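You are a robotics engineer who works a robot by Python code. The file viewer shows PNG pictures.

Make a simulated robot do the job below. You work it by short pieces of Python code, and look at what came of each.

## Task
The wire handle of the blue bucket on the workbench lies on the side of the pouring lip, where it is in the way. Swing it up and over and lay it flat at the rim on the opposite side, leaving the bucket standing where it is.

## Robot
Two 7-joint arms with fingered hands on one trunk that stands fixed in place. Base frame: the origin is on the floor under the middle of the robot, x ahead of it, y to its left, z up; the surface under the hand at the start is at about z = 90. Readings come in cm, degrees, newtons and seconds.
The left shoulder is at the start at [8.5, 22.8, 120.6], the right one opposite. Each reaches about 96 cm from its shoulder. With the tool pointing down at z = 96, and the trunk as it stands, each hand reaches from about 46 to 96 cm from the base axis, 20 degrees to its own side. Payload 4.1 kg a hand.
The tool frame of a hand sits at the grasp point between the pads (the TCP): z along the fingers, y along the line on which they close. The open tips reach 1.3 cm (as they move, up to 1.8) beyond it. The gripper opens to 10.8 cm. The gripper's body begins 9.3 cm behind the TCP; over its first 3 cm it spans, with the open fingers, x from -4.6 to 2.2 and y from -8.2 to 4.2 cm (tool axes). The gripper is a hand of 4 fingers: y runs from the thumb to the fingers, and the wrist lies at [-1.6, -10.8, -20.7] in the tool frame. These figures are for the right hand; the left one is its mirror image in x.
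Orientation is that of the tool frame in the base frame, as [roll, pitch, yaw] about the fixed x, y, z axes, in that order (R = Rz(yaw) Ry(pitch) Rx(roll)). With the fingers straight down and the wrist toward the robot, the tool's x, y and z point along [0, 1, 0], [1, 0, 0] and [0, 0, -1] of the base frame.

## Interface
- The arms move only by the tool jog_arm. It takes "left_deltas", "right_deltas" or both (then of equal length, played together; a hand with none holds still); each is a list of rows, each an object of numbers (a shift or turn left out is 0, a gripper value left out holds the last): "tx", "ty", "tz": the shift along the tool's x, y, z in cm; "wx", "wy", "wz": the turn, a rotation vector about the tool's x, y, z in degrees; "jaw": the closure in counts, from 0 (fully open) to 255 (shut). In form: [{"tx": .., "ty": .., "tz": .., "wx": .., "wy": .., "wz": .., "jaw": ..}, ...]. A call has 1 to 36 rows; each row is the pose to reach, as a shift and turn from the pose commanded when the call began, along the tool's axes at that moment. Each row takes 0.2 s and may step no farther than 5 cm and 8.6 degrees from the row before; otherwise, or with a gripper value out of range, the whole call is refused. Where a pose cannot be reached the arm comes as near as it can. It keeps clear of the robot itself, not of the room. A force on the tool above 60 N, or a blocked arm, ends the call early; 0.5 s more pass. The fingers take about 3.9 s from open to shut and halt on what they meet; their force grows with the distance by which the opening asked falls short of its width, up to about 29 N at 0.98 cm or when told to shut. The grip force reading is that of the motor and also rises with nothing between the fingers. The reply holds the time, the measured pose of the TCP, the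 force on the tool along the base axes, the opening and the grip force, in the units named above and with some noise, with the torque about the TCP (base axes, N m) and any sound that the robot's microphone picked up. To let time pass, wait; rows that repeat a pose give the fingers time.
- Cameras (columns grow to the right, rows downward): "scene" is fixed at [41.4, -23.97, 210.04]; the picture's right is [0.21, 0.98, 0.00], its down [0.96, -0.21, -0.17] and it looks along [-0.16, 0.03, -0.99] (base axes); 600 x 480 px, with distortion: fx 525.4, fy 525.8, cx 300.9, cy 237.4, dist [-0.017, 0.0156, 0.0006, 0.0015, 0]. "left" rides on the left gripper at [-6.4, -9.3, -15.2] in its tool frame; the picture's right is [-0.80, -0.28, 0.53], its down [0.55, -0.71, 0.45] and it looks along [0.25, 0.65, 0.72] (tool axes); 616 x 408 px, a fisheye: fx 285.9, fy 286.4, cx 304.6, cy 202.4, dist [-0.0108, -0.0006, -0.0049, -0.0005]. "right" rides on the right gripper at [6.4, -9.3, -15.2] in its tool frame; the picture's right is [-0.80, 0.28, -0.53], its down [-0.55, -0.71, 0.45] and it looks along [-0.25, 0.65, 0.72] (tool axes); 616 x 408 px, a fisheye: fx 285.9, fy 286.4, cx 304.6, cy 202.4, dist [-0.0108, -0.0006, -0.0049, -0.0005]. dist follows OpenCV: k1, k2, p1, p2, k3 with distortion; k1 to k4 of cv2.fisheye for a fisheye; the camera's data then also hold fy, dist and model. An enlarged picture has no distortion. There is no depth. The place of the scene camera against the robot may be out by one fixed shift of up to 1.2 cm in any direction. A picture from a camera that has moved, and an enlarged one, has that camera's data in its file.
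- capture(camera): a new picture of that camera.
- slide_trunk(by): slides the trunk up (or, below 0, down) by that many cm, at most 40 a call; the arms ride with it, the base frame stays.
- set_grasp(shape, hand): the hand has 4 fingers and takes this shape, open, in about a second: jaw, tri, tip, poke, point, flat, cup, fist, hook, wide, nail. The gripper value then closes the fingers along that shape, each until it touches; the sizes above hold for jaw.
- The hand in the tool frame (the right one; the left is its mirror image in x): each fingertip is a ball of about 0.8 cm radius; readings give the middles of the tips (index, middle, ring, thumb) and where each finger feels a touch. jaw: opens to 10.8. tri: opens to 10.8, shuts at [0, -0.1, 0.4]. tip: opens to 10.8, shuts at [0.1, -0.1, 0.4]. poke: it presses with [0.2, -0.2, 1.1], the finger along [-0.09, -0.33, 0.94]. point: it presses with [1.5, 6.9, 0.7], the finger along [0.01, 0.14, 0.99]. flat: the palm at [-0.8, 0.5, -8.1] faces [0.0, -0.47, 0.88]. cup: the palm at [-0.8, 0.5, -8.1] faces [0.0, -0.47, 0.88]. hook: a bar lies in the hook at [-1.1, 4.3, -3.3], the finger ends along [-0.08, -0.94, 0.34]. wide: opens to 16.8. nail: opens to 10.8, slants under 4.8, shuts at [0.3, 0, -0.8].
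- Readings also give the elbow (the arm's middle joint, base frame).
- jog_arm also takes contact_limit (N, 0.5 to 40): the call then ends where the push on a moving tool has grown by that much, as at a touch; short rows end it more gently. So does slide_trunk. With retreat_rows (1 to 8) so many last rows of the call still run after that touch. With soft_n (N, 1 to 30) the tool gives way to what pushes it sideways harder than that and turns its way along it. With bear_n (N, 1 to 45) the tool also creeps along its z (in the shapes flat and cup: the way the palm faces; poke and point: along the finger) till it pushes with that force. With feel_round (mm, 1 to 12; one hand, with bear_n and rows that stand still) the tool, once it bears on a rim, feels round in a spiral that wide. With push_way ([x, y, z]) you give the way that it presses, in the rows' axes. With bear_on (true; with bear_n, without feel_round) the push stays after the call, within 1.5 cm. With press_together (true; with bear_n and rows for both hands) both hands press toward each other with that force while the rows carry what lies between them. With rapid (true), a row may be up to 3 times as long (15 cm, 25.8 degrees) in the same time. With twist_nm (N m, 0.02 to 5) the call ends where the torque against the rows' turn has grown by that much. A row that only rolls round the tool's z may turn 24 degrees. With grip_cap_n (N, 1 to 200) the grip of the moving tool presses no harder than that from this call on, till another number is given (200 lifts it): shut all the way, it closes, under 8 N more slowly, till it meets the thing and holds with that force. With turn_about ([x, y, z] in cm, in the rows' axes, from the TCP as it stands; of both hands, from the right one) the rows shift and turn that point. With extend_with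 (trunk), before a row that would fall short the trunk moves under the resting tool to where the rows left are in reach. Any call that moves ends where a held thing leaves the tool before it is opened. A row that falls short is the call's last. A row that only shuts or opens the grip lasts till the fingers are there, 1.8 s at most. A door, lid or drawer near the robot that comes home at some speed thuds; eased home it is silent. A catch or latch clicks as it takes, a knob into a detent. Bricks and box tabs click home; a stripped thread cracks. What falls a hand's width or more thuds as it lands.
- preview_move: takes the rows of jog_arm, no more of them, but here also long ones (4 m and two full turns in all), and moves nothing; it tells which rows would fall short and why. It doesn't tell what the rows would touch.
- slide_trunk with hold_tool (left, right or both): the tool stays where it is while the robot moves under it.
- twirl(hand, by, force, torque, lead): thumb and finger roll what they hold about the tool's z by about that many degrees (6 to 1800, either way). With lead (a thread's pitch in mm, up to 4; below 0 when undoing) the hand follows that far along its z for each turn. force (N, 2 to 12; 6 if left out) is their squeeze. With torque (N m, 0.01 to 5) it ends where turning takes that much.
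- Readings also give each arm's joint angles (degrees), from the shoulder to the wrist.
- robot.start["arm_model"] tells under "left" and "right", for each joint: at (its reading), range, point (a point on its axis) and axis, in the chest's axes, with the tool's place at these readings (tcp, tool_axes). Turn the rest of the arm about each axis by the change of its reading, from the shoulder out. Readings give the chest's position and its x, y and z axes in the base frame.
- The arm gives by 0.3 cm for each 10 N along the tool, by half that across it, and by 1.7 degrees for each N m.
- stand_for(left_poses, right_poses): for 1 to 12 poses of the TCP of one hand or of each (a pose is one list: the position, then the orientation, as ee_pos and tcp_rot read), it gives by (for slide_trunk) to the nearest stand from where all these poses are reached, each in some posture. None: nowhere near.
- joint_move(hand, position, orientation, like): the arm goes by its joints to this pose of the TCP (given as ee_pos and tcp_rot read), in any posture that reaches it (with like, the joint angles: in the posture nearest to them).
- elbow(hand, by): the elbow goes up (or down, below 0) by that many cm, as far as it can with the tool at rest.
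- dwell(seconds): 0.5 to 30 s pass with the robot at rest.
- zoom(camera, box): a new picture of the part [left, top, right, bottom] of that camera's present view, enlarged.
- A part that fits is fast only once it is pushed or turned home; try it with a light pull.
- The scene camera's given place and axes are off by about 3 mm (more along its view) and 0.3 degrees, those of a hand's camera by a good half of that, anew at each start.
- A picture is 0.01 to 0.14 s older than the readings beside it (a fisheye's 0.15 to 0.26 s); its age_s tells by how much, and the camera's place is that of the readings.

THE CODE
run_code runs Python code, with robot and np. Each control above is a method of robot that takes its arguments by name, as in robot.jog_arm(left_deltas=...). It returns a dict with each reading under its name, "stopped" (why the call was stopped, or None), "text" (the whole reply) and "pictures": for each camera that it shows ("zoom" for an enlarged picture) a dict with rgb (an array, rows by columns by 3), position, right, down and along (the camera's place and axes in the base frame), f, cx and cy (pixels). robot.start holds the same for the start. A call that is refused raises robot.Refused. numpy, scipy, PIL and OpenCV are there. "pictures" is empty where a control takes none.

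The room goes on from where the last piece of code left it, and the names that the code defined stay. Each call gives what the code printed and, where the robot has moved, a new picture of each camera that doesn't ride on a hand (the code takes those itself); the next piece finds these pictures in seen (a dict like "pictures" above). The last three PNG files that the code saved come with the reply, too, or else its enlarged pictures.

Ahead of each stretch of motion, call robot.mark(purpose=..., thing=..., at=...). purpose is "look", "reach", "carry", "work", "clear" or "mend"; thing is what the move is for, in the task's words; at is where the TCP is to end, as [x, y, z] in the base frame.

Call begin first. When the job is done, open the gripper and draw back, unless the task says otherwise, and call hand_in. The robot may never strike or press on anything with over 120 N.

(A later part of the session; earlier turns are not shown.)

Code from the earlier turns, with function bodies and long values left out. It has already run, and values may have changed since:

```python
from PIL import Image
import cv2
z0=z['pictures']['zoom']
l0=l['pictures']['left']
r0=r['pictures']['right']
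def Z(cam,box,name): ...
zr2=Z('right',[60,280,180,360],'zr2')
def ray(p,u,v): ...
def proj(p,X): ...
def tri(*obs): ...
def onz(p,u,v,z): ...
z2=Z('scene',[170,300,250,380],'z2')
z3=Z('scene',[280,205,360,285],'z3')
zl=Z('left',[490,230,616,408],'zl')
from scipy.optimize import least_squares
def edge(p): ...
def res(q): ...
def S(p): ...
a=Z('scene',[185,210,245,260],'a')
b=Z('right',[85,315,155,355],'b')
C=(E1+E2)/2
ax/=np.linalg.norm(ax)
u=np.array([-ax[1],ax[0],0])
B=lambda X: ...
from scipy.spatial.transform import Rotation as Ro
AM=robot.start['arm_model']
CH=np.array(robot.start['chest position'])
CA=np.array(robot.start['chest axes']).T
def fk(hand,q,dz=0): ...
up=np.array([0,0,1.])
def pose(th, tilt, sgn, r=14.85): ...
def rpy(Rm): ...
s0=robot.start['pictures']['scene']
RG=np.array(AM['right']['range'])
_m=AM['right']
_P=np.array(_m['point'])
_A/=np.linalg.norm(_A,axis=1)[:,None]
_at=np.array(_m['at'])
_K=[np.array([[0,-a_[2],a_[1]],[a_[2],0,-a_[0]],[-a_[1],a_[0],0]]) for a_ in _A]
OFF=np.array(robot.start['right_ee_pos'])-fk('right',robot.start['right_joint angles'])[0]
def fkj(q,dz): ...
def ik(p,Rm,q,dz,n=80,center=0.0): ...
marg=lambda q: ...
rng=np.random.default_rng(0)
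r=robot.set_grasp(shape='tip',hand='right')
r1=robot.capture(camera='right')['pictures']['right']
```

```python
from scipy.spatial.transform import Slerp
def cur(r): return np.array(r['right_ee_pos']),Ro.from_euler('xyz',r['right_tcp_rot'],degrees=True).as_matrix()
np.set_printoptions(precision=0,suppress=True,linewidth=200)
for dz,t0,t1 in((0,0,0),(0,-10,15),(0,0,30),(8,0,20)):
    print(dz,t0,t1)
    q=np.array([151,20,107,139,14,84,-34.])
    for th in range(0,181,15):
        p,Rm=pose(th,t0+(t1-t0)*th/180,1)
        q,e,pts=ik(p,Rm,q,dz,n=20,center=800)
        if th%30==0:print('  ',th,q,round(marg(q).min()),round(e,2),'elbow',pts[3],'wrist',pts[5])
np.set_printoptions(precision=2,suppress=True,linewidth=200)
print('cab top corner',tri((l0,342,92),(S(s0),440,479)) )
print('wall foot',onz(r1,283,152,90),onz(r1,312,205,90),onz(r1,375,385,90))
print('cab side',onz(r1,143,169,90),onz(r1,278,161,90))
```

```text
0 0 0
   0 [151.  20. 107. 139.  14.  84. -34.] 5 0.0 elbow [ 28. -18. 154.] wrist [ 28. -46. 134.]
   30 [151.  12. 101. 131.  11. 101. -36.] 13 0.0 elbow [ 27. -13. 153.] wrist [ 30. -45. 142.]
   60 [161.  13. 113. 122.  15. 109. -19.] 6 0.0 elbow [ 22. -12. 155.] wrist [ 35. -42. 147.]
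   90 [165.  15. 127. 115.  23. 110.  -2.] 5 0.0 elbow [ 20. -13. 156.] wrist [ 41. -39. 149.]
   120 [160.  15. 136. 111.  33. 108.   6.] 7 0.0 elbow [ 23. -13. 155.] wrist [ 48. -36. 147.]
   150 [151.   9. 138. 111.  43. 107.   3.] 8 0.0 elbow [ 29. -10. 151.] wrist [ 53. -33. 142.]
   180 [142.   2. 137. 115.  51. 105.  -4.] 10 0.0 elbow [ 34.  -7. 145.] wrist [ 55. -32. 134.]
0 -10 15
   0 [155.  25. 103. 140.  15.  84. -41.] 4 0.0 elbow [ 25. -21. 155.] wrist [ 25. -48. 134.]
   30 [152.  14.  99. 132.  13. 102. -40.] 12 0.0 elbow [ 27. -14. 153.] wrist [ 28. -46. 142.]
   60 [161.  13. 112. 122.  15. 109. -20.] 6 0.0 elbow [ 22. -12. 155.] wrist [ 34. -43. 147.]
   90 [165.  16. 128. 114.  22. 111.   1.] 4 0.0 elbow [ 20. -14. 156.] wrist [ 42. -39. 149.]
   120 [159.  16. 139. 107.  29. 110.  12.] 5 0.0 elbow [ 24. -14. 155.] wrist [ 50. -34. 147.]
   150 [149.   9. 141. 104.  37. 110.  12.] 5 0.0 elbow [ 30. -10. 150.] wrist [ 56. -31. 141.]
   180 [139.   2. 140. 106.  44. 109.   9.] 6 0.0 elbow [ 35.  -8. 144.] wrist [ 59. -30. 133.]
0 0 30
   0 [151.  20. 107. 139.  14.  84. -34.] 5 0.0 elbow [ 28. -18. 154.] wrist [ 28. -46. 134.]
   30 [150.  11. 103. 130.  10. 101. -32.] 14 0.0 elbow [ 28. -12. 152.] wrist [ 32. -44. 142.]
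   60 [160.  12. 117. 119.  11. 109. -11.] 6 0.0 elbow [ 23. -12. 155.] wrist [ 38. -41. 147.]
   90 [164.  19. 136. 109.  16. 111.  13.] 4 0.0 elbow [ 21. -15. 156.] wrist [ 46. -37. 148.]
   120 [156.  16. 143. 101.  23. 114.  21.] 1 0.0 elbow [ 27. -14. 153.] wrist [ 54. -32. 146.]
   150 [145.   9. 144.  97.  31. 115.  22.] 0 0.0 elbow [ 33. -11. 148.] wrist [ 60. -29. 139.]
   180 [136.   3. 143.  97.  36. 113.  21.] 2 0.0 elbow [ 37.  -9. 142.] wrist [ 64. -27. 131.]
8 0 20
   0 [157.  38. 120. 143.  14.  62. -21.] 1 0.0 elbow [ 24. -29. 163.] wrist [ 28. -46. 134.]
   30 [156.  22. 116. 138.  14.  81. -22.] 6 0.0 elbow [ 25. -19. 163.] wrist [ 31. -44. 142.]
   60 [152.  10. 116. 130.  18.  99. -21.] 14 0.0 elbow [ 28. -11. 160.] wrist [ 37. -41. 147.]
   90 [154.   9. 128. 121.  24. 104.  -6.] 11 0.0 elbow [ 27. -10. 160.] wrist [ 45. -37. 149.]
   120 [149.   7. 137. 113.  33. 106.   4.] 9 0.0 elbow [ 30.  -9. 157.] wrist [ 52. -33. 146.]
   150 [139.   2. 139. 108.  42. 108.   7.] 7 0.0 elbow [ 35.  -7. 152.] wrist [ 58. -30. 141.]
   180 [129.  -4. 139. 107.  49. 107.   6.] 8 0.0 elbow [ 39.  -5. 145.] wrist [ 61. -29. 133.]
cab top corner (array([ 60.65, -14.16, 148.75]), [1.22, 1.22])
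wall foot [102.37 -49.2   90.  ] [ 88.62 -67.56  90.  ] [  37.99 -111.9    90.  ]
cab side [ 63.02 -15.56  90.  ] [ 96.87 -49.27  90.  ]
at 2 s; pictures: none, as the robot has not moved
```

```python
def tipframe(r):
    t=np.array(r['right_fingertips']);mid=(t[0]+t[3])/2;d=t[0]-t[3];d/=np.linalg.norm(d)
    zz=np.array([0,0,1.]);zz-=d*(d@zz);zz/=np.linalg.norm(zz)
    return mid,np.stack([np.cross(d,zz),d,zz],1)
MID,TF=tipframe(r)
def tool_for(p,Rm):
    Rt=Rm@TF.T;return p-Rt@MID,Rt
def rows_for(p0,R0,poses,jaws=None):
    out=[]
    for i,(p,Rm) in enumerate(poses):
        t=R0.T@(p-p0);w=Ro.from_matrix(R0.T@Rm).as_rotvec(degrees=True)
        d=dict(zip(('tx','ty','tz','wx','wy','wz'),map(float,np.r_[t,w])))
        if jaws is not None and jaws[i] is not None:d['jaw']=float(jaws[i])
        out.append(d)
    return out
def ease(n,ramp=4):
    v=np.minimum(1,np.minimum(np.arange(1,n+1),np.arange(n,0,-1))/ramp);return np.cumsum(v)/v.sum()
def line(p0,R0,p1,R1,n,ramp=4):
    sl=Slerp([0,1],Ro.from_matrix([R0,R1]))
    return [(p0+(p1-p0)*s,sl(min(s,1)).as_matrix()) for s in ease(n,ramp)]
p0,R0=cur(r)
pg,Rg=tool_for(*pose(0,0,1))
ppre=pg+[0,0,6]
print(pg,rpy(Rg))
path=line(p0,R0,ppre,Rg,20)
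rows=rows_for(p0,R0,path)
pv=robot.preview_move(right_deltas=rows);print(pv['text'])
full=line(p0,R0,ppre,Rg,16,1)+[(pg,Rg)]+[tool_for(*pose(th,0,1)) for th in range(10,181,10)]
pv=robot.preview_move(right_deltas=rows_for(p0,R0,full));print(pv['text'])
```

```text
[ 21.53 -37.23 114.02] [ 179.81   -0.01 -155.39]
every row is in reach
right fingertips at the last pose, as now bent (base frame): [[18.7, -31.6, 119.9], [22.4, -37.1, 125.3], [24.2, -36.7, 126.1], [24.5, -42.4, 120.0]]
right hand would fall short: row 34, 35 (row 34: the arm would meet the robot's body; short by 0.7 cm and 0.0 degrees; another posture of the arm reaches the last pose; with extend_with the robot looks for a place from which the rows are in reach)
right fingertips at the last pose, as now bent (base frame): [[45.0, -17.8, 113.9], [48.7, -23.2, 119.3], [50.4, -22.9, 120.1], [50.8, -28.5, 114.0]]
at 4 s; pictures: scene
```

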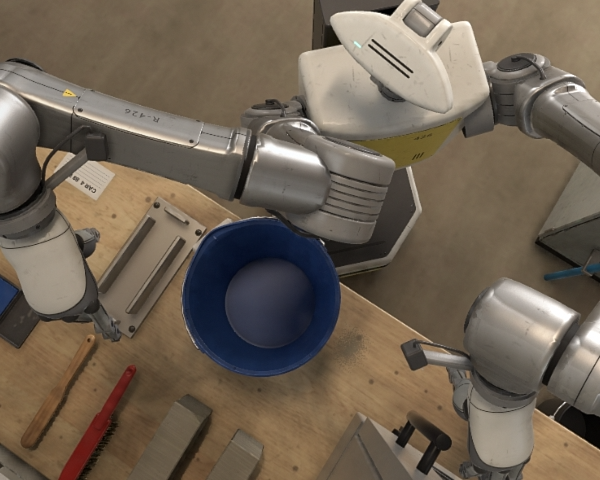

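```python
for t0,t1 in((0,-15),(0,-30),(0,15),(0,30)):
    full=line(p0,R0,ppre,Rg,15,1)+[(pg,Rg)]+[tool_for(*pose(th,t0+(t1-t0)*max(0,th-90)/90,1)) for th in list(range(10,181,10))+[185]]
    pv=robot.preview_move(right_deltas=rows_for(p0,R0,full));print(t0,t1,pv['text'].split('\n')[0])
full=line(p0,R0,ppre,Rg,15,1)+[(pg,Rg)]+[tool_for(*pose(th,0,1)) for th in list(range(10,181,10))+[185]]
lr=[{'tx':min(20,2.*(i+1))} for i in range(len(full))]
pv=robot.preview_move(right_deltas=rows_for(p0,R0,full),left_deltas=lr);print(pv['text']);print(pv.keys())
```

```text
0 -15 every row is in reach
0 -30 every row is in reach
0 15 right hand would fall short: row 32, 33, 34, 35 (row 32: the arm would meet the robot's body; short by 1.6 cm and 1.0 degrees; another posture of the arm reaches the last pose; with extend_with the robot looks for a place from which the rows are in reach)
0 30 right hand would fall short: row 31, 32, 33, 34, 35 (row 31: the arm would meet the robot's body; short by 1.1 cm and 1.0 degrees; another posture of the arm reaches the last pose; with extend_with the robot looks for a place from which the rows are in reach)
right hand would fall short: row 33, 34, 35 (row 33: the arm would meet the robot's body; short by 0.8 cm and 0.0 degrees; another posture of the arm reaches the last pose; with extend_with the robot looks for a place from which the rows are in reach)
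left fingertips at the last pose, as now bent (base frame): [[62.7, 11.6, 141.5], [62.7, 13.5, 141.5], [62.8, 15.3, 141.9], [50.5, 13.2, 141.7]]
right fingertips at the last pose, as now bent (base frame): [[45.0, -17.8, 112.6], [48.7, -23.3, 118.0], [50.4, -22.9, 118.8], [50.8, -28.6, 112.7]]
dict_keys(['stopped', 'text', 'right hand would fall short', 'left fingertips at the last pose, as now bent (base frame)', 'right fingertips at the last pose, as now bent (base frame)', 'pictures'])
at 7 s; pictures: scene
```

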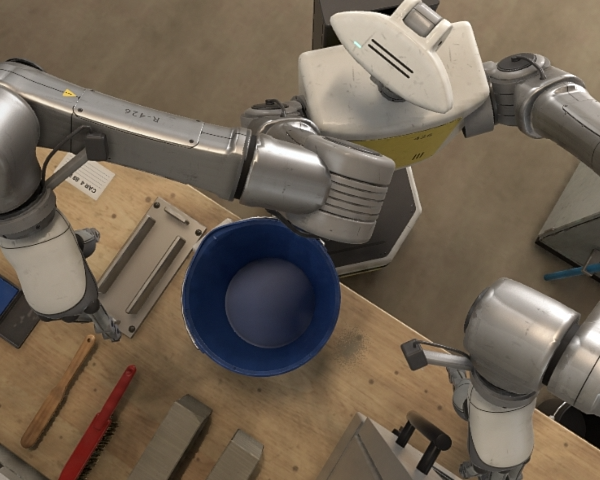

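```python
for tl in(-8,-12,-15):
    pg,Rg=tool_for(*pose(0,tl,1));ppre=pg-5*Rg[:,2]
    full=line(p0,R0,ppre,Rg,15,1)+[(pg,Rg)]+[tool_for(*pose(th,tl,1)) for th in list(range(10,181,10))+[185]]
    pv=robot.preview_move(right_deltas=rows_for(p0,R0,full));print(tl,pv['text'].split('\n')[0])
```

```text
-8 right hand would fall short: row 34, 35 (row 34: the arm would meet the robot's body; short by 0.6 cm and 0.0 degrees; another posture of the arm reaches the last pose; with extend_with the robot looks for a place from which the rows are in reach)
-12 every row is in reach
-15 every row is in reach
at 9 s; pictures: scene
```

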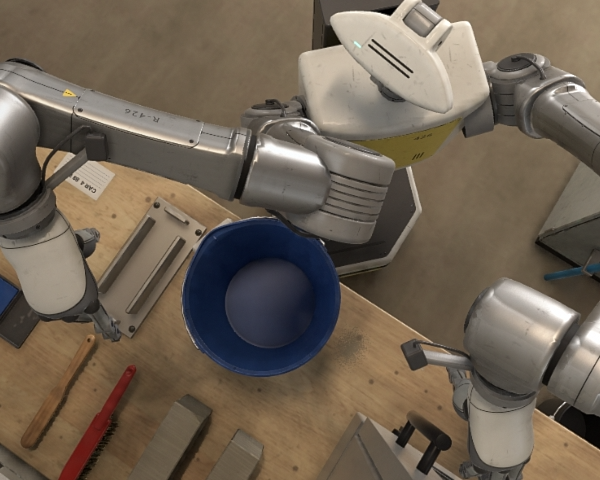

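```python
TL=-14
pg,Rg=tool_for(*pose(0,TL,1));ppre=pg-5*Rg[:,2]
def show(r):
    print('\n'.join(l for l in r['text'].split('\n') if not l.startswith('left') and not l.startswith('chest axes')));print('stopped',r['stopped'])
robot.mark(purpose='reach',thing='wire handle of the blue bucket',at=[float(x) for x in ppre])
r=robot.jog_arm(right_deltas=rows_for(p0,R0,line(p0,R0,ppre,Rg,20)));show(r)
print(ppre,rpy(Rg))
PC,RC=ppre.copy(),Rg.copy()
r2=robot.capture(camera='right')['pictures']['right'];Image.fromarray(r2['rgb']).resize((1232,816),Image.LANCZOS).save('r2.png')
c=proj(r2,C+14.5*u)[0];print(c)
g2=Z('right',[int(c[0]-80),int(c[1]-80),int(c[0]+80),min(408,int(c[1]+80))],'g2')
```

```text
t: 14.8
right_ee_pos: [20.34, -37.58, 118.88]
right_tcp_rot: [179.4, 14.1, -155.3]
right_wrist_force: [-1.1, -0.5, 0.2]
right_torque: [-0.01, 0.0, -0.02]
right_gripper_width: 9.99
right_finger_force: 0.0
right_shape: tip
right_fingertips: [[0.06, 6.05, 0.24], [-1.01, -0.33, -5.14], [-2.66, -0.83, -5.88], [-0.63, -6.14, 0.2]]
right_joint angles: [154.0, 22.6, 92.7, 136.2, 12.0, 95.6, -46.8]
right_elbow: [24.69, -18.93, 155.3]
right joints allow a turn about the tool's z of: [50.0, -40.0]
trunk travel left (down, up): [-67.7, 26.3]
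chest position: [0.34, -0.06, 117.03]
stopped None
[ 20.43 -37.83 118.8 ] [ 179.01   13.97 -155.49]
[270.3  285.67]
g2 {'position': array([ 15.25, -50.3 , 131.93]), 'right': array([0.47, 0.52, 0.71]), 'down': array([ 0.88, -0.37, -0.31]), 'along': array([ 0.1 ,  0.77, -0.63]), 'f': 908.7, 'cx': 446.0, 'cy': -8.7, 'age_s': 0.195} (616, 616, 3)
at 16 s; pictures: scene, r2.png, g2.png
```

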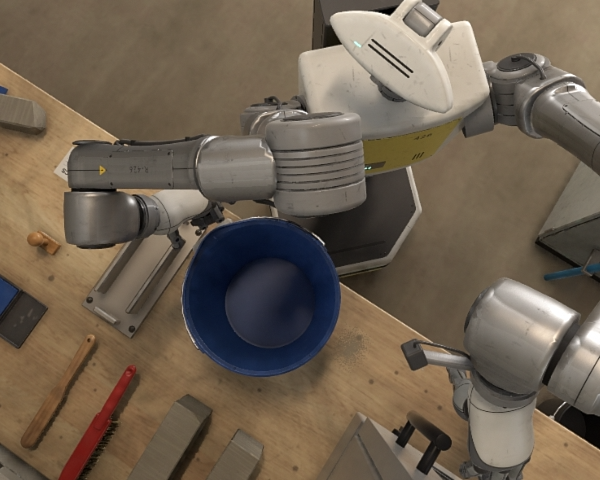

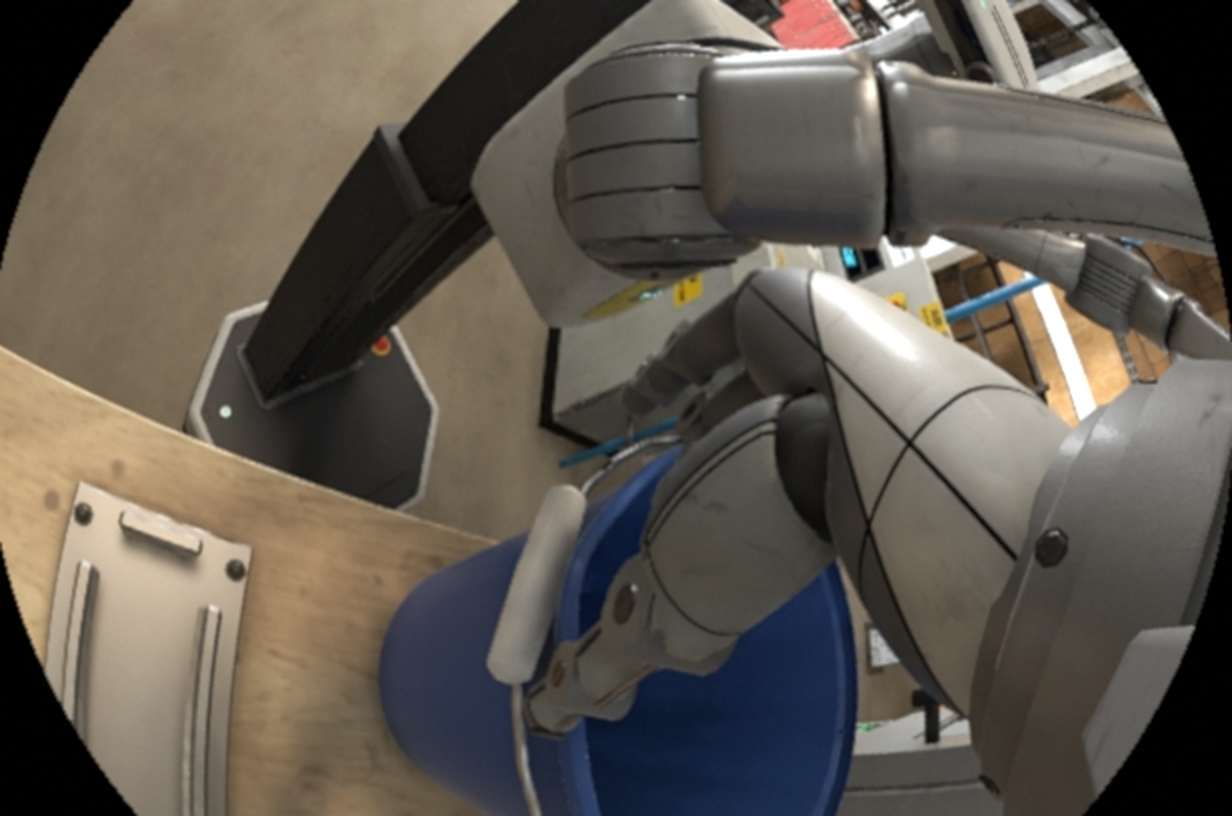

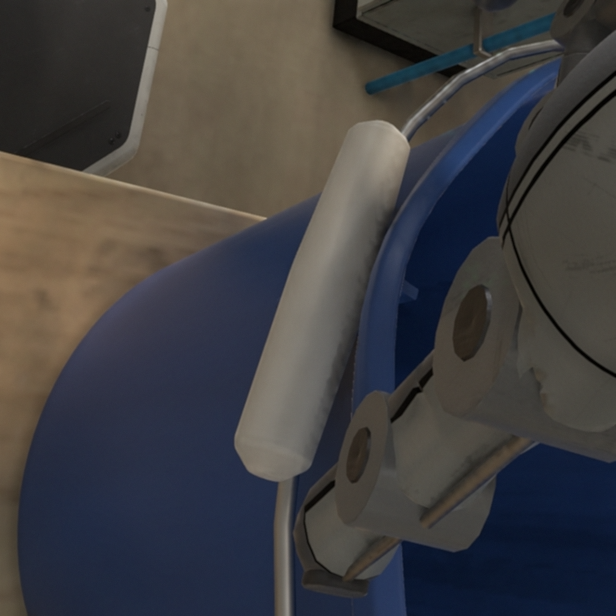

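```python
sil=[(g2,237,432),(g2,290,275),(g2,346,137),(g2,313,458),(g2,409,153),(b,165,348),(b,525,298),(S(a),412,82),(S(a),88,345)]
def res(q):
    P=C+q[0]*u+q[1]*up;d=ax+q[3]*u+q[4]*up;out=[]
    for p,x,y in sil:
        o,dd=ray(p,x,y);n=np.cross(d,dd);n/=np.linalg.norm(n);out.append(abs(n@(P-o))-q[2])
    return out
f=least_squares(res,[14.5,0,0.9,0,0]);print(f.x,np.degrees(f.x[3:]),f.fun)
def overlay(p,pts,name,col=(255,0,0),im=None):
    if im is None: im=np.ascontiguousarray(p['rgb'].copy())
    for x,y in proj(p,pts):
        if abs(x)<5000 and abs(y)<5000: cv2.circle(im,(int(round(x)),int(round(y))),1,col,-1)
    Image.fromarray(im).save(name+'.png');return im
G=C+f.x[0]*u+f.x[1]*up
tt=np.radians(np.arange(0,360,15))
pts=[G+s*ax+rr*(np.cos(t)*u+np.sin(t)*up) for s,rr in((-4.2,f.x[2]),(4.2,f.x[2]),(-4.5,.55),(4.5,.55)) for t in tt]
pts+=[C+14.72*(np.cos(t)*(u+f.x[1]/14.5*up)+np.sin(t)*ax) for t in np.radians(np.arange(-90,91,3))]
overlay(g2,pts,'o1');overlay(b,pts,'o2')
print('bolt',tri((r2,235/2,570/2),(zr2,423,437)),'tick',tri((g2,409,290),(zr2,388,289)))
z5=Z('scene',[160,185,260,265],'z5')
P,Rm=cur(r);tips=[P+Rm@np.array(t) for t in r['right_fingertips']]
overlay(S(z5),pts+tips,'z5');
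```

```text
[14.45 -0.    0.9   0.    0.  ] [0.1  0.16] [-0.05  0.07 -0.04  0.    0.    0.05  0.06 -0.03 -0.05]
bolt (array([ 16.2 , -43.31,  91.13]), [0.13, 0.13]) tick (array([ 23.06, -36.77, 115.64]), [0.14, 0.14])
z5 {'position': array([ 41.4 , -23.97, 210.04]), 'right': array([0.21, 0.98, 0.  ]), 'down': array([ 0.96, -0.21, -0.17]), 'along': array([-0.16,  0.03, -0.99]), 'f': 3138.9, 'cx': 844.1, 'cy': 313.5, 'age_s': 0.077} (479, 600, 3)
at 18 s; pictures: o1.png, o2.png, z5.png
```

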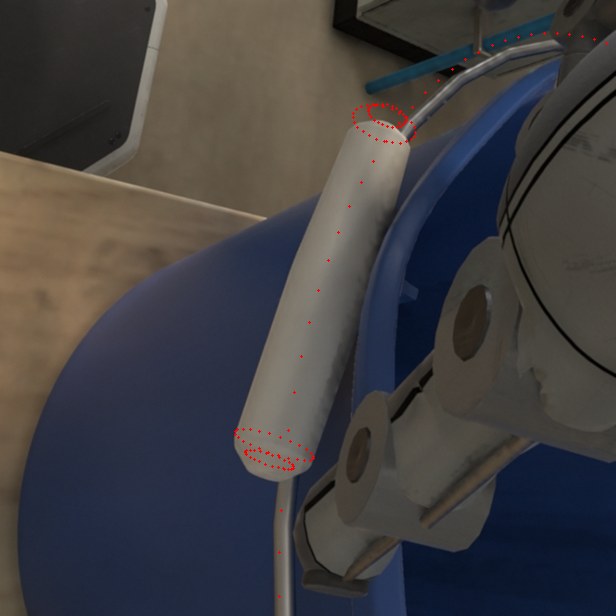

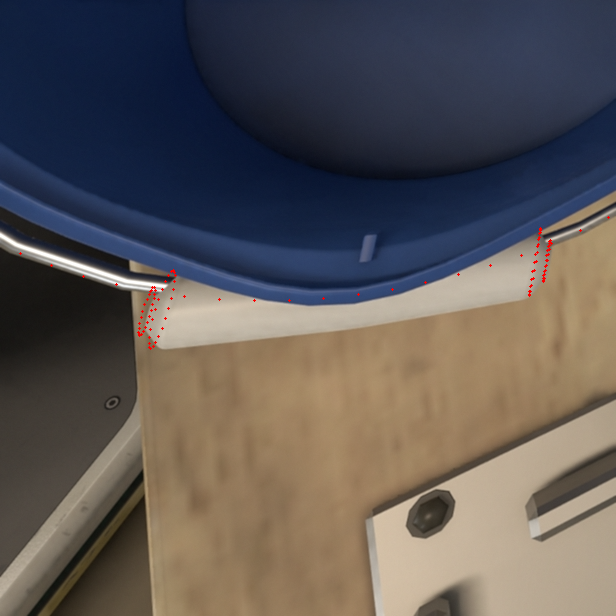

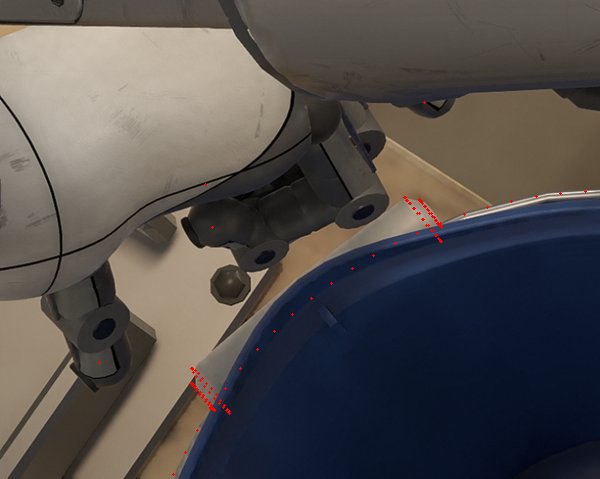

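```python
print('tips in g2',proj(g2,tips))
for n,o in {'far':((g2,378,141),(b,169,311)),'near':((g2,273,452),(b,535,265)),'wire near':((g2,284,518),(b,580,229)),'wire far':((g2,424,113),(b,135,281))}.items():
    X,e=tri(*o);print(n,X,B(X),e)
for n,o in {'far':((g2,378,141),(S(a),444,118)),'near':((g2,273,452),(S(a),114,384))}.items():
    X,e=tri(*o);print(n,X,B(X),e)
print('tips',[B(t) for t in tips])
g3=Z('right',[220,170,380,390],'g3')
def ball(c,p,rad=0.8):
    o=np.array(p['position']);d=c-o;d/=np.linalg.norm(d);e1=np.cross(d,up);e1/=np.linalg.norm(e1);e2=np.cross(d,e1)
    return [c+rad*(np.cos(t)*e1+np.sin(t)*e2) for t in tt]+[c]
overlay(g3,pts+ball(tips[0],g3)+ball(tips[3],g3),'g3');
```

```text
tips in g2 [[496.36 -24.01]
 [639.31 131.27]
 [744.21 193.83]
 [347.18 516.8 ]]
far [ 20.35 -33.48 113.62] [14.43  3.92 -0.18] [0.18, 0.18]
near [ 24.1  -40.8  113.93] [14.53 -4.29  0.13] [0.08, 0.08]
wire near [ 25.32 -41.32 113.9 ] [13.69 -5.33  0.1 ] [0.07, 0.07]
wire far [ 20.52 -32.38 114.5 ] [13.75  4.82  0.7 ] [0.03, 0.03]
far [ 20.39 -33.43 113.56] [14.36  3.95 -0.24] [0.15, 0.15]
near [ 24.18 -40.65 113.71] [14.38 -4.21 -0.09] [0.11, 0.11]
tips [array([16.03,  6.35,  4.89]), array([16.64, -0.06, 10.31]), array([15.25, -0.65, 11.42]), array([16.01, -5.86,  4.98])]
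g3 {'position': array([ 15.25, -50.3 , 131.93]), 'right': array([0.47, 0.52, 0.71]), 'down': array([ 0.88, -0.37, -0.31]), 'along': array([ 0.1 ,  0.77, -0.63]), 'f': 668.0, 'cx': 322.0, 'cy': 78.0, 'age_s': 0.199} (616, 616, 3)
at 20 s; pictures: g3.png
```

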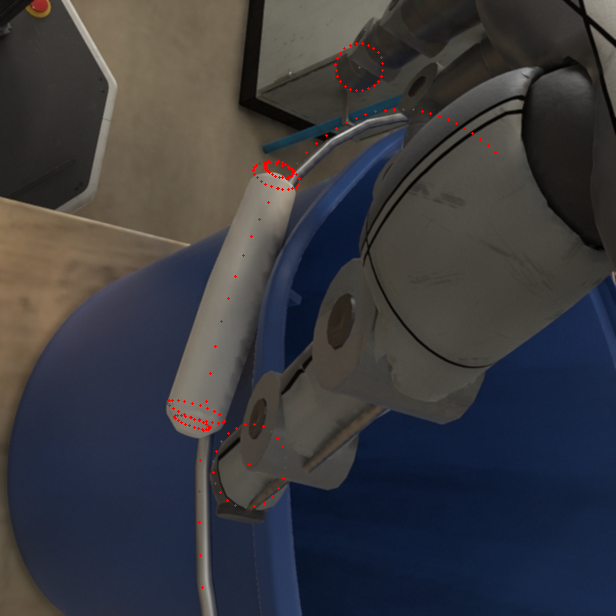

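```python
C0=C.copy()
C=C0-0.2*ax-0.08*up
pg,Rg=tool_for(*pose(0,TL,1,r=14.75))
p0,R0=cur(r)
path=line(p0,R0,pg,Rg,8,3)
# take out the sideways offset in the first rows
path=[(p+ax*((pg-p)@ax)*min(1,(i+1)/3),Rm) for i,(p,Rm) in enumerate(path)]
robot.mark(purpose='reach',thing='wire handle of the blue bucket',at=[float(x) for x in pg])
r=robot.jog_arm(right_deltas=rows_for(p0,R0,path),contact_limit=3);show(r)
def look(name,box=[220,150,390,400]):
    g=robot.zoom(camera='right',box=box)['pictures']['zoom']
    P,Rm=cur(r);tips=[P+Rm@np.array(t) for t in r['right_fingertips']]
    print('tips',B(tips[0]),B(tips[3]))
    overlay(g,ball(tips[0],g)+ball(tips[3],g),name);return g
g4=look('g4')
z6=Z('scene',[165,190,265,270],'z6')
```

```text
t: 22.6
right_ee_pos: [21.59, -37.57, 113.98]
right_tcp_rot: [178.7, 14.0, -155.6]
right_wrist_force: [-0.2, -0.1, -0.2]
right_torque: [0.02, 0.01, 0.03]
right_gripper_width: 9.99
right_finger_force: 0.1
right_shape: tip
right_fingertips: [[0.06, 6.05, 0.24], [-1.01, -0.33, -5.14], [-2.66, -0.83, -5.88], [-0.63, -6.14, 0.2]]
right_joint angles: [149.0, 25.7, 97.9, 140.5, 18.0, 88.5, -49.1]
right_elbow: [28.05, -21.66, 153.72]
right joints allow a turn about the tool's z of: [30.0, -60.0]
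trunk travel left (down, up): [-67.7, 26.3]
chest position: [0.37, -0.09, 117.03]
stopped None
tips [14.9   5.98  0.15] [14.91 -6.23  0.08]
z6 {'position': array([ 41.4 , -23.97, 210.04]), 'right': array([0.21, 0.98, 0.  ]), 'down': array([ 0.96, -0.21, -0.17]), 'along': array([-0.16,  0.03, -0.99]), 'f': 3138.9, 'cx': 814.2, 'cy': 283.8, 'age_s': 0.093} (479, 600, 3)
at 23 s; pictures: scene, g4.png, z6.png
```

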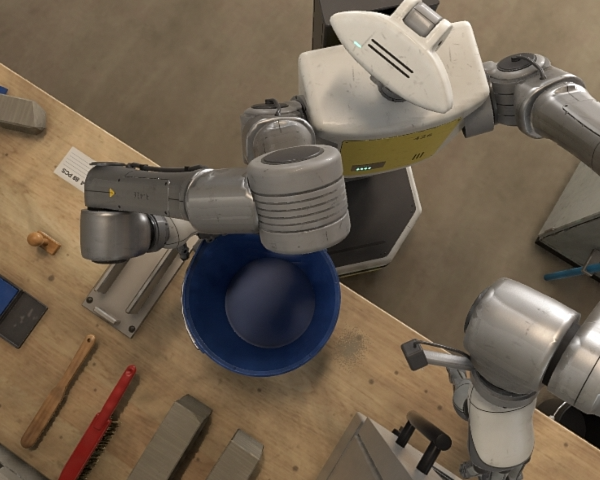

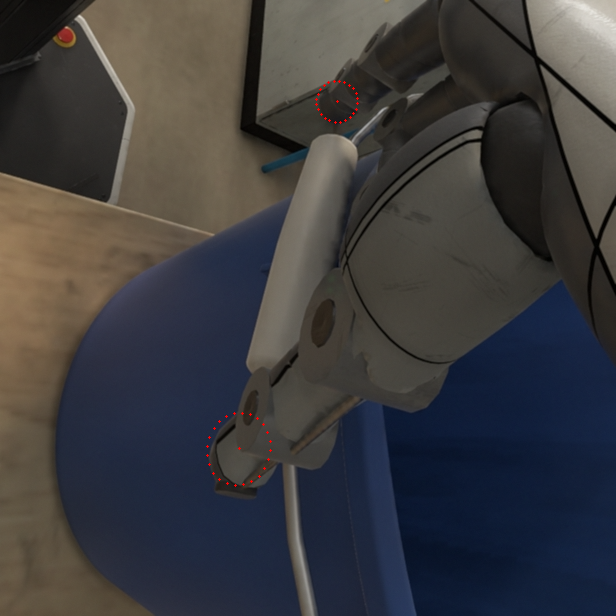

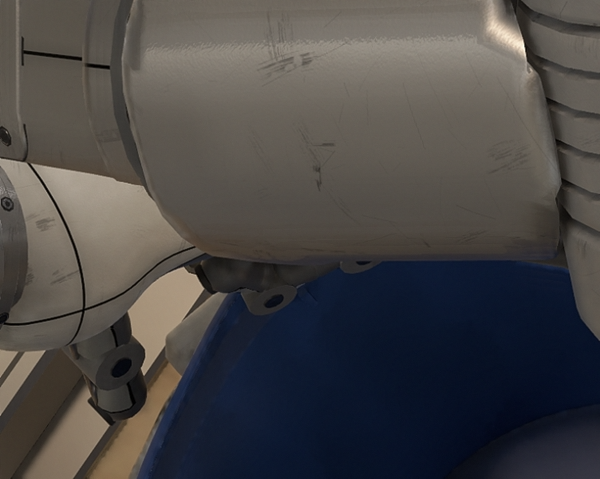

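```python
p0,R0=cur(r)
C=C0-0.1*ax-0.05*up
d=-0.22*u+0.2*ax-0.08*up
robot.mark(purpose='reach',thing='wire handle of the blue bucket',at=[float(x) for x in p0+d])
r=robot.jog_arm(right_deltas=rows_for(p0,R0,[(p0+d,R0)]*3,[0,12,255]),grip_cap_n=4);show(r)
g5=look('g5')
z7=Z('scene',[165,190,265,270],'z7')
```

```text
t: 25.6
right_ee_pos: [21.58, -37.22, 113.84]
right_tcp_rot: [178.8, 14.0, -155.6]
right_wrist_force: [0.3, -0.6, 0.1]
right_mean force: [0.07, 0.21, 0.0]
right_torque: [0.01, 0.01, -0.04]
right_gripper_width: 8.84
right_finger_force: 4.2
right_shape: tip
right_fingertips: [[-0.01, 4.93, 0.51], [-0.91, -0.43, -5.57], [-2.7, -0.82, -6.58], [-0.64, -5.14, 0.28]]
right_touch: [[0.01, 4.44, 0.41], -, -, [-0.59, -4.4, 0.12]]
right_joint angles: [149.0, 25.3, 97.9, 141.0, 18.1, 88.4, -49.1]
right_elbow: [27.77, -21.6, 153.72]
right joints allow a turn about the tool's z of: [30.0, -50.0]
trunk travel left (down, up): [-67.7, 26.3]
chest position: [0.38, -0.09, 117.03]
stopped None
tips [14.68  5.07 -0.3 ] [14.68 -5.02 -0.13]
z7 {'position': array([ 41.4 , -23.97, 210.04]), 'right': array([0.21, 0.98, 0.  ]), 'down': array([ 0.96, -0.21, -0.17]), 'along': array([-0.16,  0.03, -0.99]), 'f': 3138.9, 'cx': 814.2, 'cy': 283.8, 'age_s': 0.093} (479, 600, 3)
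at 26 s; pictures: scene, g5.png, z7.png
```

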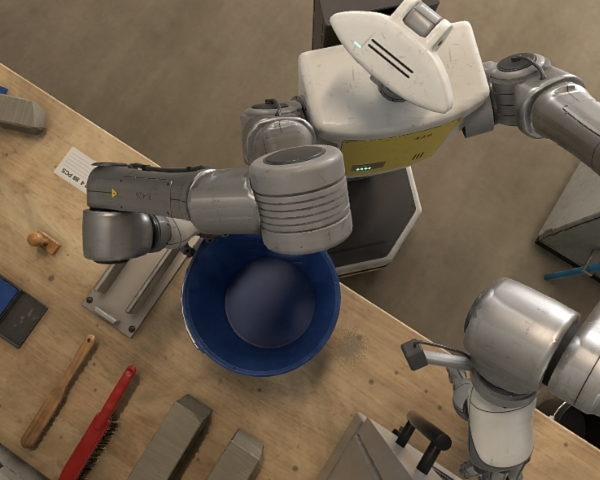

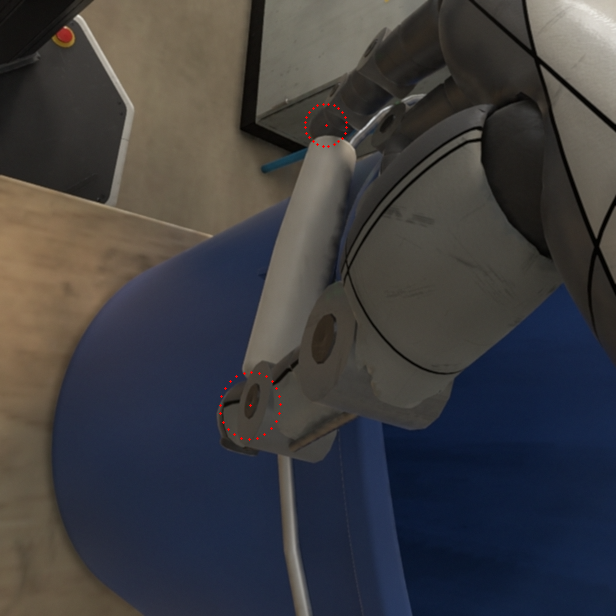

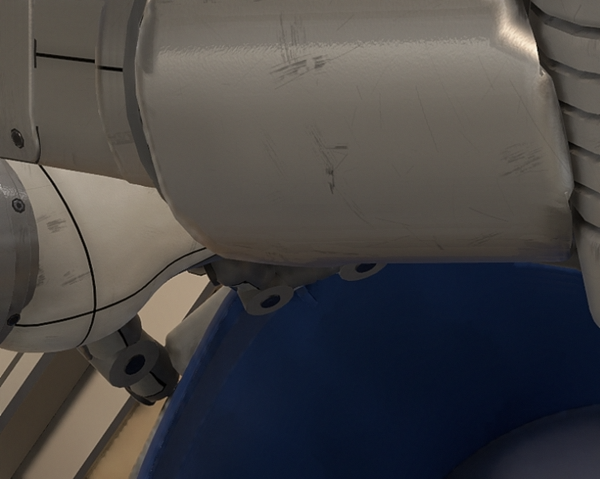

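```python
p0,R0=cur(r)
tc=[np.array(r['right_touch'][0],float),np.array(r['right_touch'][3],float)] if not isinstance(r['right_touch'],str) else [np.array([0.01,4.44,0.41]),np.array([-0.59,-4.4,0.12])]
CM=(tc[0]+tc[1])/2
print([B(p0+R0@t) for t in tc])
bb=B(p0+R0@CM);RAD=np.hypot(bb[0],bb[2]);TH=np.degrees(np.arctan2(bb[2],bb[0]));LAT=bb[1];print(RAD,TH,LAT)
RH=R0.copy()
def arc(th,rad=None,Rm=None):
    Rm=RH if Rm is None else Rm
    rad=RAD if rad is None else rad
    return C+LAT*ax+rad*(np.cos(np.radians(th))*u+np.sin(np.radians(th))*up)-Rm@CM,Rm
path=[arc(TH+(45-TH)*s) for s in ease(18,4)]
robot.mark(purpose='work',thing='wire handle of the blue bucket',at=[float(x) for x in path[-1][0]])
r=robot.jog_arm(right_deltas=rows_for(p0,R0,path),contact_limit=3.5);show(r)
g6=look('g6')
def rimcheck(name):
    z=robot.zoom(camera='scene',box=[160,195,360,395])['pictures']['zoom']
    im=np.ascontiguousarray(z['rgb'].copy())
    for x,y in edge(z0): cv2.circle(im,(int(x),int(y)),1,(255,0,0),-1)
    Image.fromarray(im).save(name+'.png');return z
z8=rimcheck('z8')
```

```text
[array([14.75,  4.58, -0.22]), array([14.72, -4.28,  0.03])]
14.734605952573336 -0.37527662146962215 0.1507659979391121
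t: 31.0
right_ee_pos: [25.44, -35.21, 124.39]
right_tcp_rot: [178.8, 13.9, -155.6]
right_wrist_force: [-1.3, -0.3, 0.2]
right_torque: [-0.03, 0.02, 0.02]
right_gripper_width: 8.77
right_finger_force: 4.3
right_shape: tip
right_fingertips: [[-0.01, 4.93, 0.51], [-0.96, -0.45, -5.95], [-2.77, -0.64, -6.67], [-0.64, -5.14, 0.28]]
right_touch: [[0.02, 4.52, 0.35], -, -, [-0.58, -4.47, 0.16]]
right_joint angles: [154.1, 15.0, 97.0, 129.5, 16.3, 109.1, -40.4]
right_elbow: [24.99, -14.11, 154.29]
right joints allow a turn about the tool's z of: [60.0, 0.0]
trunk travel left (down, up): [-67.7, 26.3]
chest position: [0.34, -0.06, 117.01]
stopped None
tips [10.32  5.04 10.25] [10.32 -5.05 10.42]
at 31 s; pictures: scene, g6.png, z8.png
```

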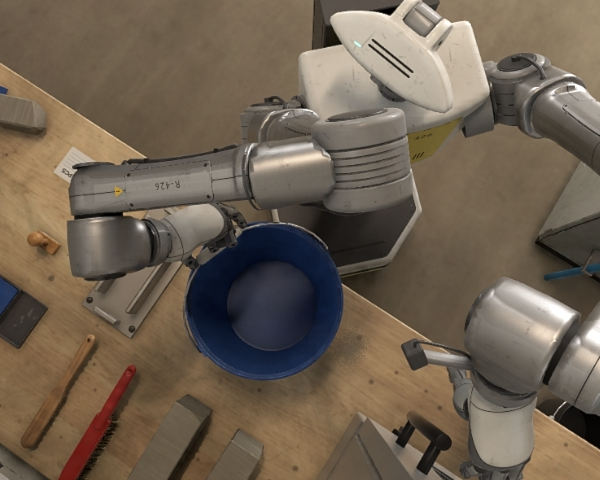

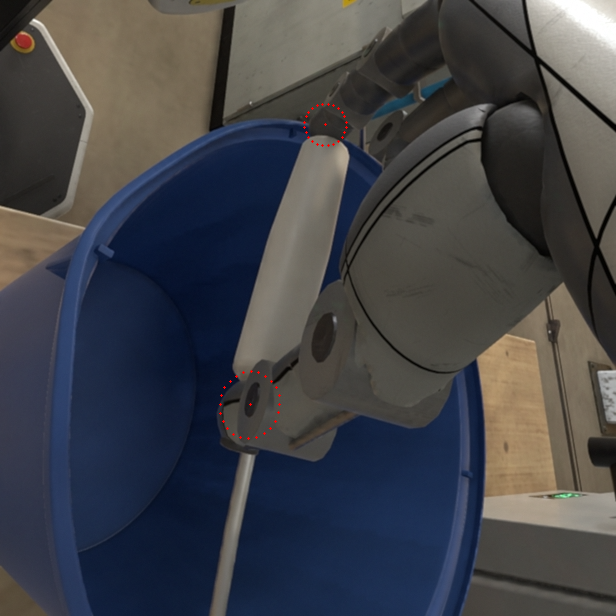

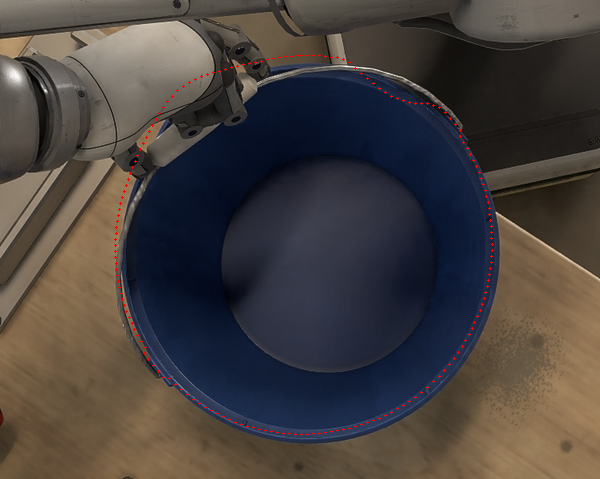

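```python
r3=robot.capture(camera='right')['pictures']['right'];Image.fromarray(r3['rgb']).resize((1232,816),Image.LANCZOS).save('r3.png')
zl2=robot.zoom(camera='left',box=[490,230,616,408])['pictures']['zoom']
im=np.ascontiguousarray(zl2['rgb'].copy())
for x,y in edge(zl): cv2.circle(im,(int(x),int(y)),1,(255,0,0),-1)
Image.fromarray(im).save('zl2.png')
e1=robot.zoom(camera='scene',box=[170,300,250,380])['pictures']['zoom']
e2=robot.zoom(camera='scene',box=[280,205,360,285])['pictures']['zoom']
Image.fromarray(np.hstack([e1['rgb'],e2['rgb']])).save('e12.png')
```

```text
at 31 s; pictures: r3.png, zl2.png, e12.png
```

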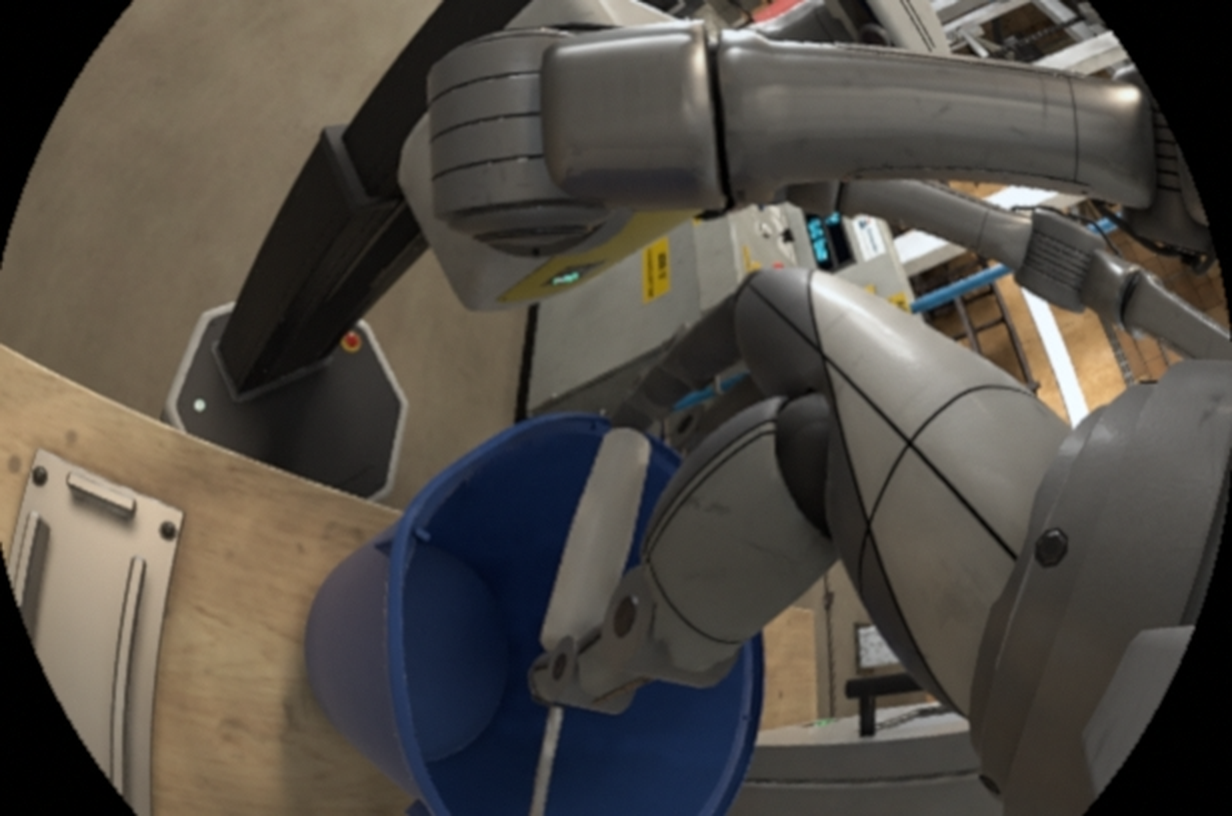

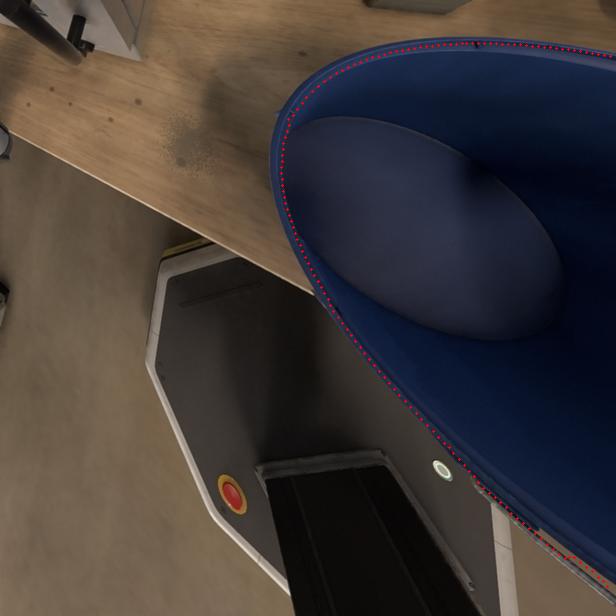

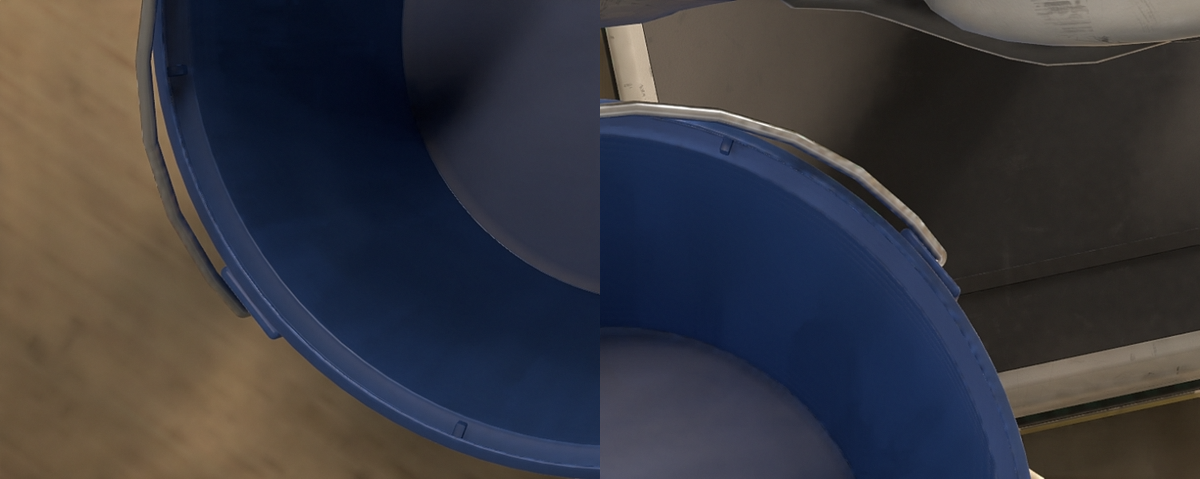

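```python
s1=Z('scene',[180,205,255,265],'s1')
P,Rm=cur(r);tips=[P+Rm@np.array(t) for t in r['right_fingertips']]
overlay(S(s1),ball(tips[0],s1,.55)+ball(tips[3],s1,.75),'s1')
print(B(onz(S(e1),243,314,113.8)),B(onz(S(e2),343,262,113.8)))
print(B(onz(S(z2),229,293,113.8)),B(onz(S(z3),326,240,113.8)))
g7=Z('right',[250,190,370,370],'g7')
overlay(g7,ball(tips[0],g7,.55)+ball(tips[3],g7,.75),'g7')
X,e=tri((g6,104,252),(g2,409,290));print(X,e)
X,e=tri((g6,467,474),(zl2,477,44),(S(e1),460,429));print('tick',X,e)
X,e=tri((g6,294,133),(S(e2),127,146));print('tick',X,e)
```

```text
s1 {'position': array([ 41.4 , -23.97, 210.04]), 'right': array([0.21, 0.98, 0.  ]), 'down': array([ 0.96, -0.21, -0.17]), 'along': array([-0.16,  0.03, -0.99]), 'f': 4186.7, 'cx': 965.4, 'cy': 258.4, 'age_s': 0.099} (479, 600, 3)
[ -0.75 -14.75   0.05] [-1.04 14.81  0.05]
[  0.   -14.7    0.05] [-0.18 14.86  0.05]
g7 {'position': array([ 20.52, -48.01, 137.49]), 'right': array([0.47, 0.51, 0.71]), 'down': array([ 0.87, -0.37, -0.32]), 'along': array([ 0.1 ,  0.78, -0.62]), 'f': 849.2, 'cx': 288.4, 'cy': 37.5, 'age_s': 0.19} (616, 616, 3)
[ 24.15 -35.28 113.69] [0.04, 0.04]
tick [ 45.11 -33.1  121.44] [5.22, 2.21, 3.52]
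tick [ 24.49 -22.57 115.46] [0.17, 0.17]
at 31 s; pictures: s1.png, g7.png
```

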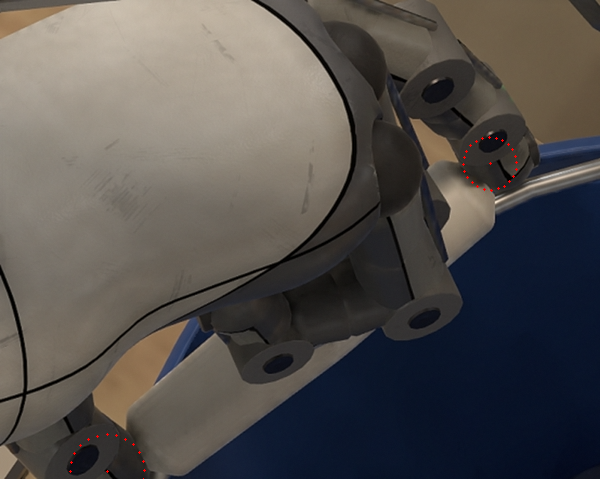

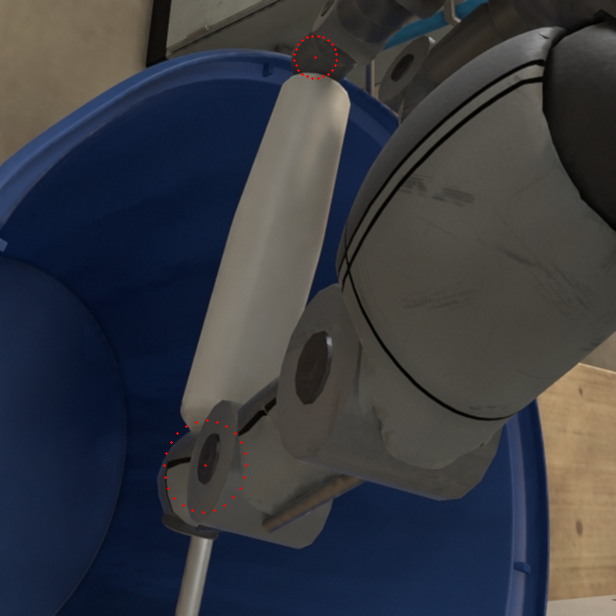

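```python
sil=[(g7,182,410),(g7,284,88),(g7,349,97),(g7,322,262),(S(s1),182,474),(S(s1),488,232),(S(s1),128,408),(S(s1),210,340)]
f=least_squares(res,[10,10,0.9,0,0]);print(f.x,np.degrees(f.x[3:]),f.fun)
print('contacts',[B(P+Rm@np.array(r['right_touch'][i],float)) for i in(0,3)])
du=-0.81
print('hinge z offset',f.x[1]-np.sqrt(14.45**2-(f.x[0]-du)**2))
g8=Z('right',[150,330,290,408],'g8')
X,e=tri((zl2,477,44),(S(e1),460,429));print('tick',X,e)
X,e=tri((zl2,475,483),(S(e2),343,262));print('ear near',X,e)
X,e=tri((g7,268,69),(S(e2),127,146));print('tick',X,e)
print(proj(r3,[C-0.8*u+14.8*ax,C-0.8*u-14.8*ax]))
```

```text
[10.11 10.53  0.9  -0.01 -0.02] [-0.38 -1.28] [ 0.07 -0.05 -0.1   0.12 -0.01 -0.   -0.04  0.02]
contacts [array([10.41,  4.64, 10.39]), array([10.37, -4.38, 10.53])]
hinge z offset 1.0729005092603145
g8 {'position': array([ 20.52, -48.01, 137.49]), 'right': array([0.47, 0.51, 0.71]), 'down': array([ 0.87, -0.37, -0.32]), 'along': array([ 0.1 ,  0.78, -0.62]), 'f': 856.9, 'cx': 663.0, 'cy': -337.8, 'age_s': 0.19} (616, 616, 3)
tick [ 47.15 -37.09 115.25] [0.05, 0.05]
ear near [ 29.13 -16.8  114.94] [0.01, 0.01]
tick [ 24.46 -22.57 115.38] [0.15, 0.15]
[[325.99 225.99]
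 [266.21 448.86]]
at 31 s; pictures: g8.png
```

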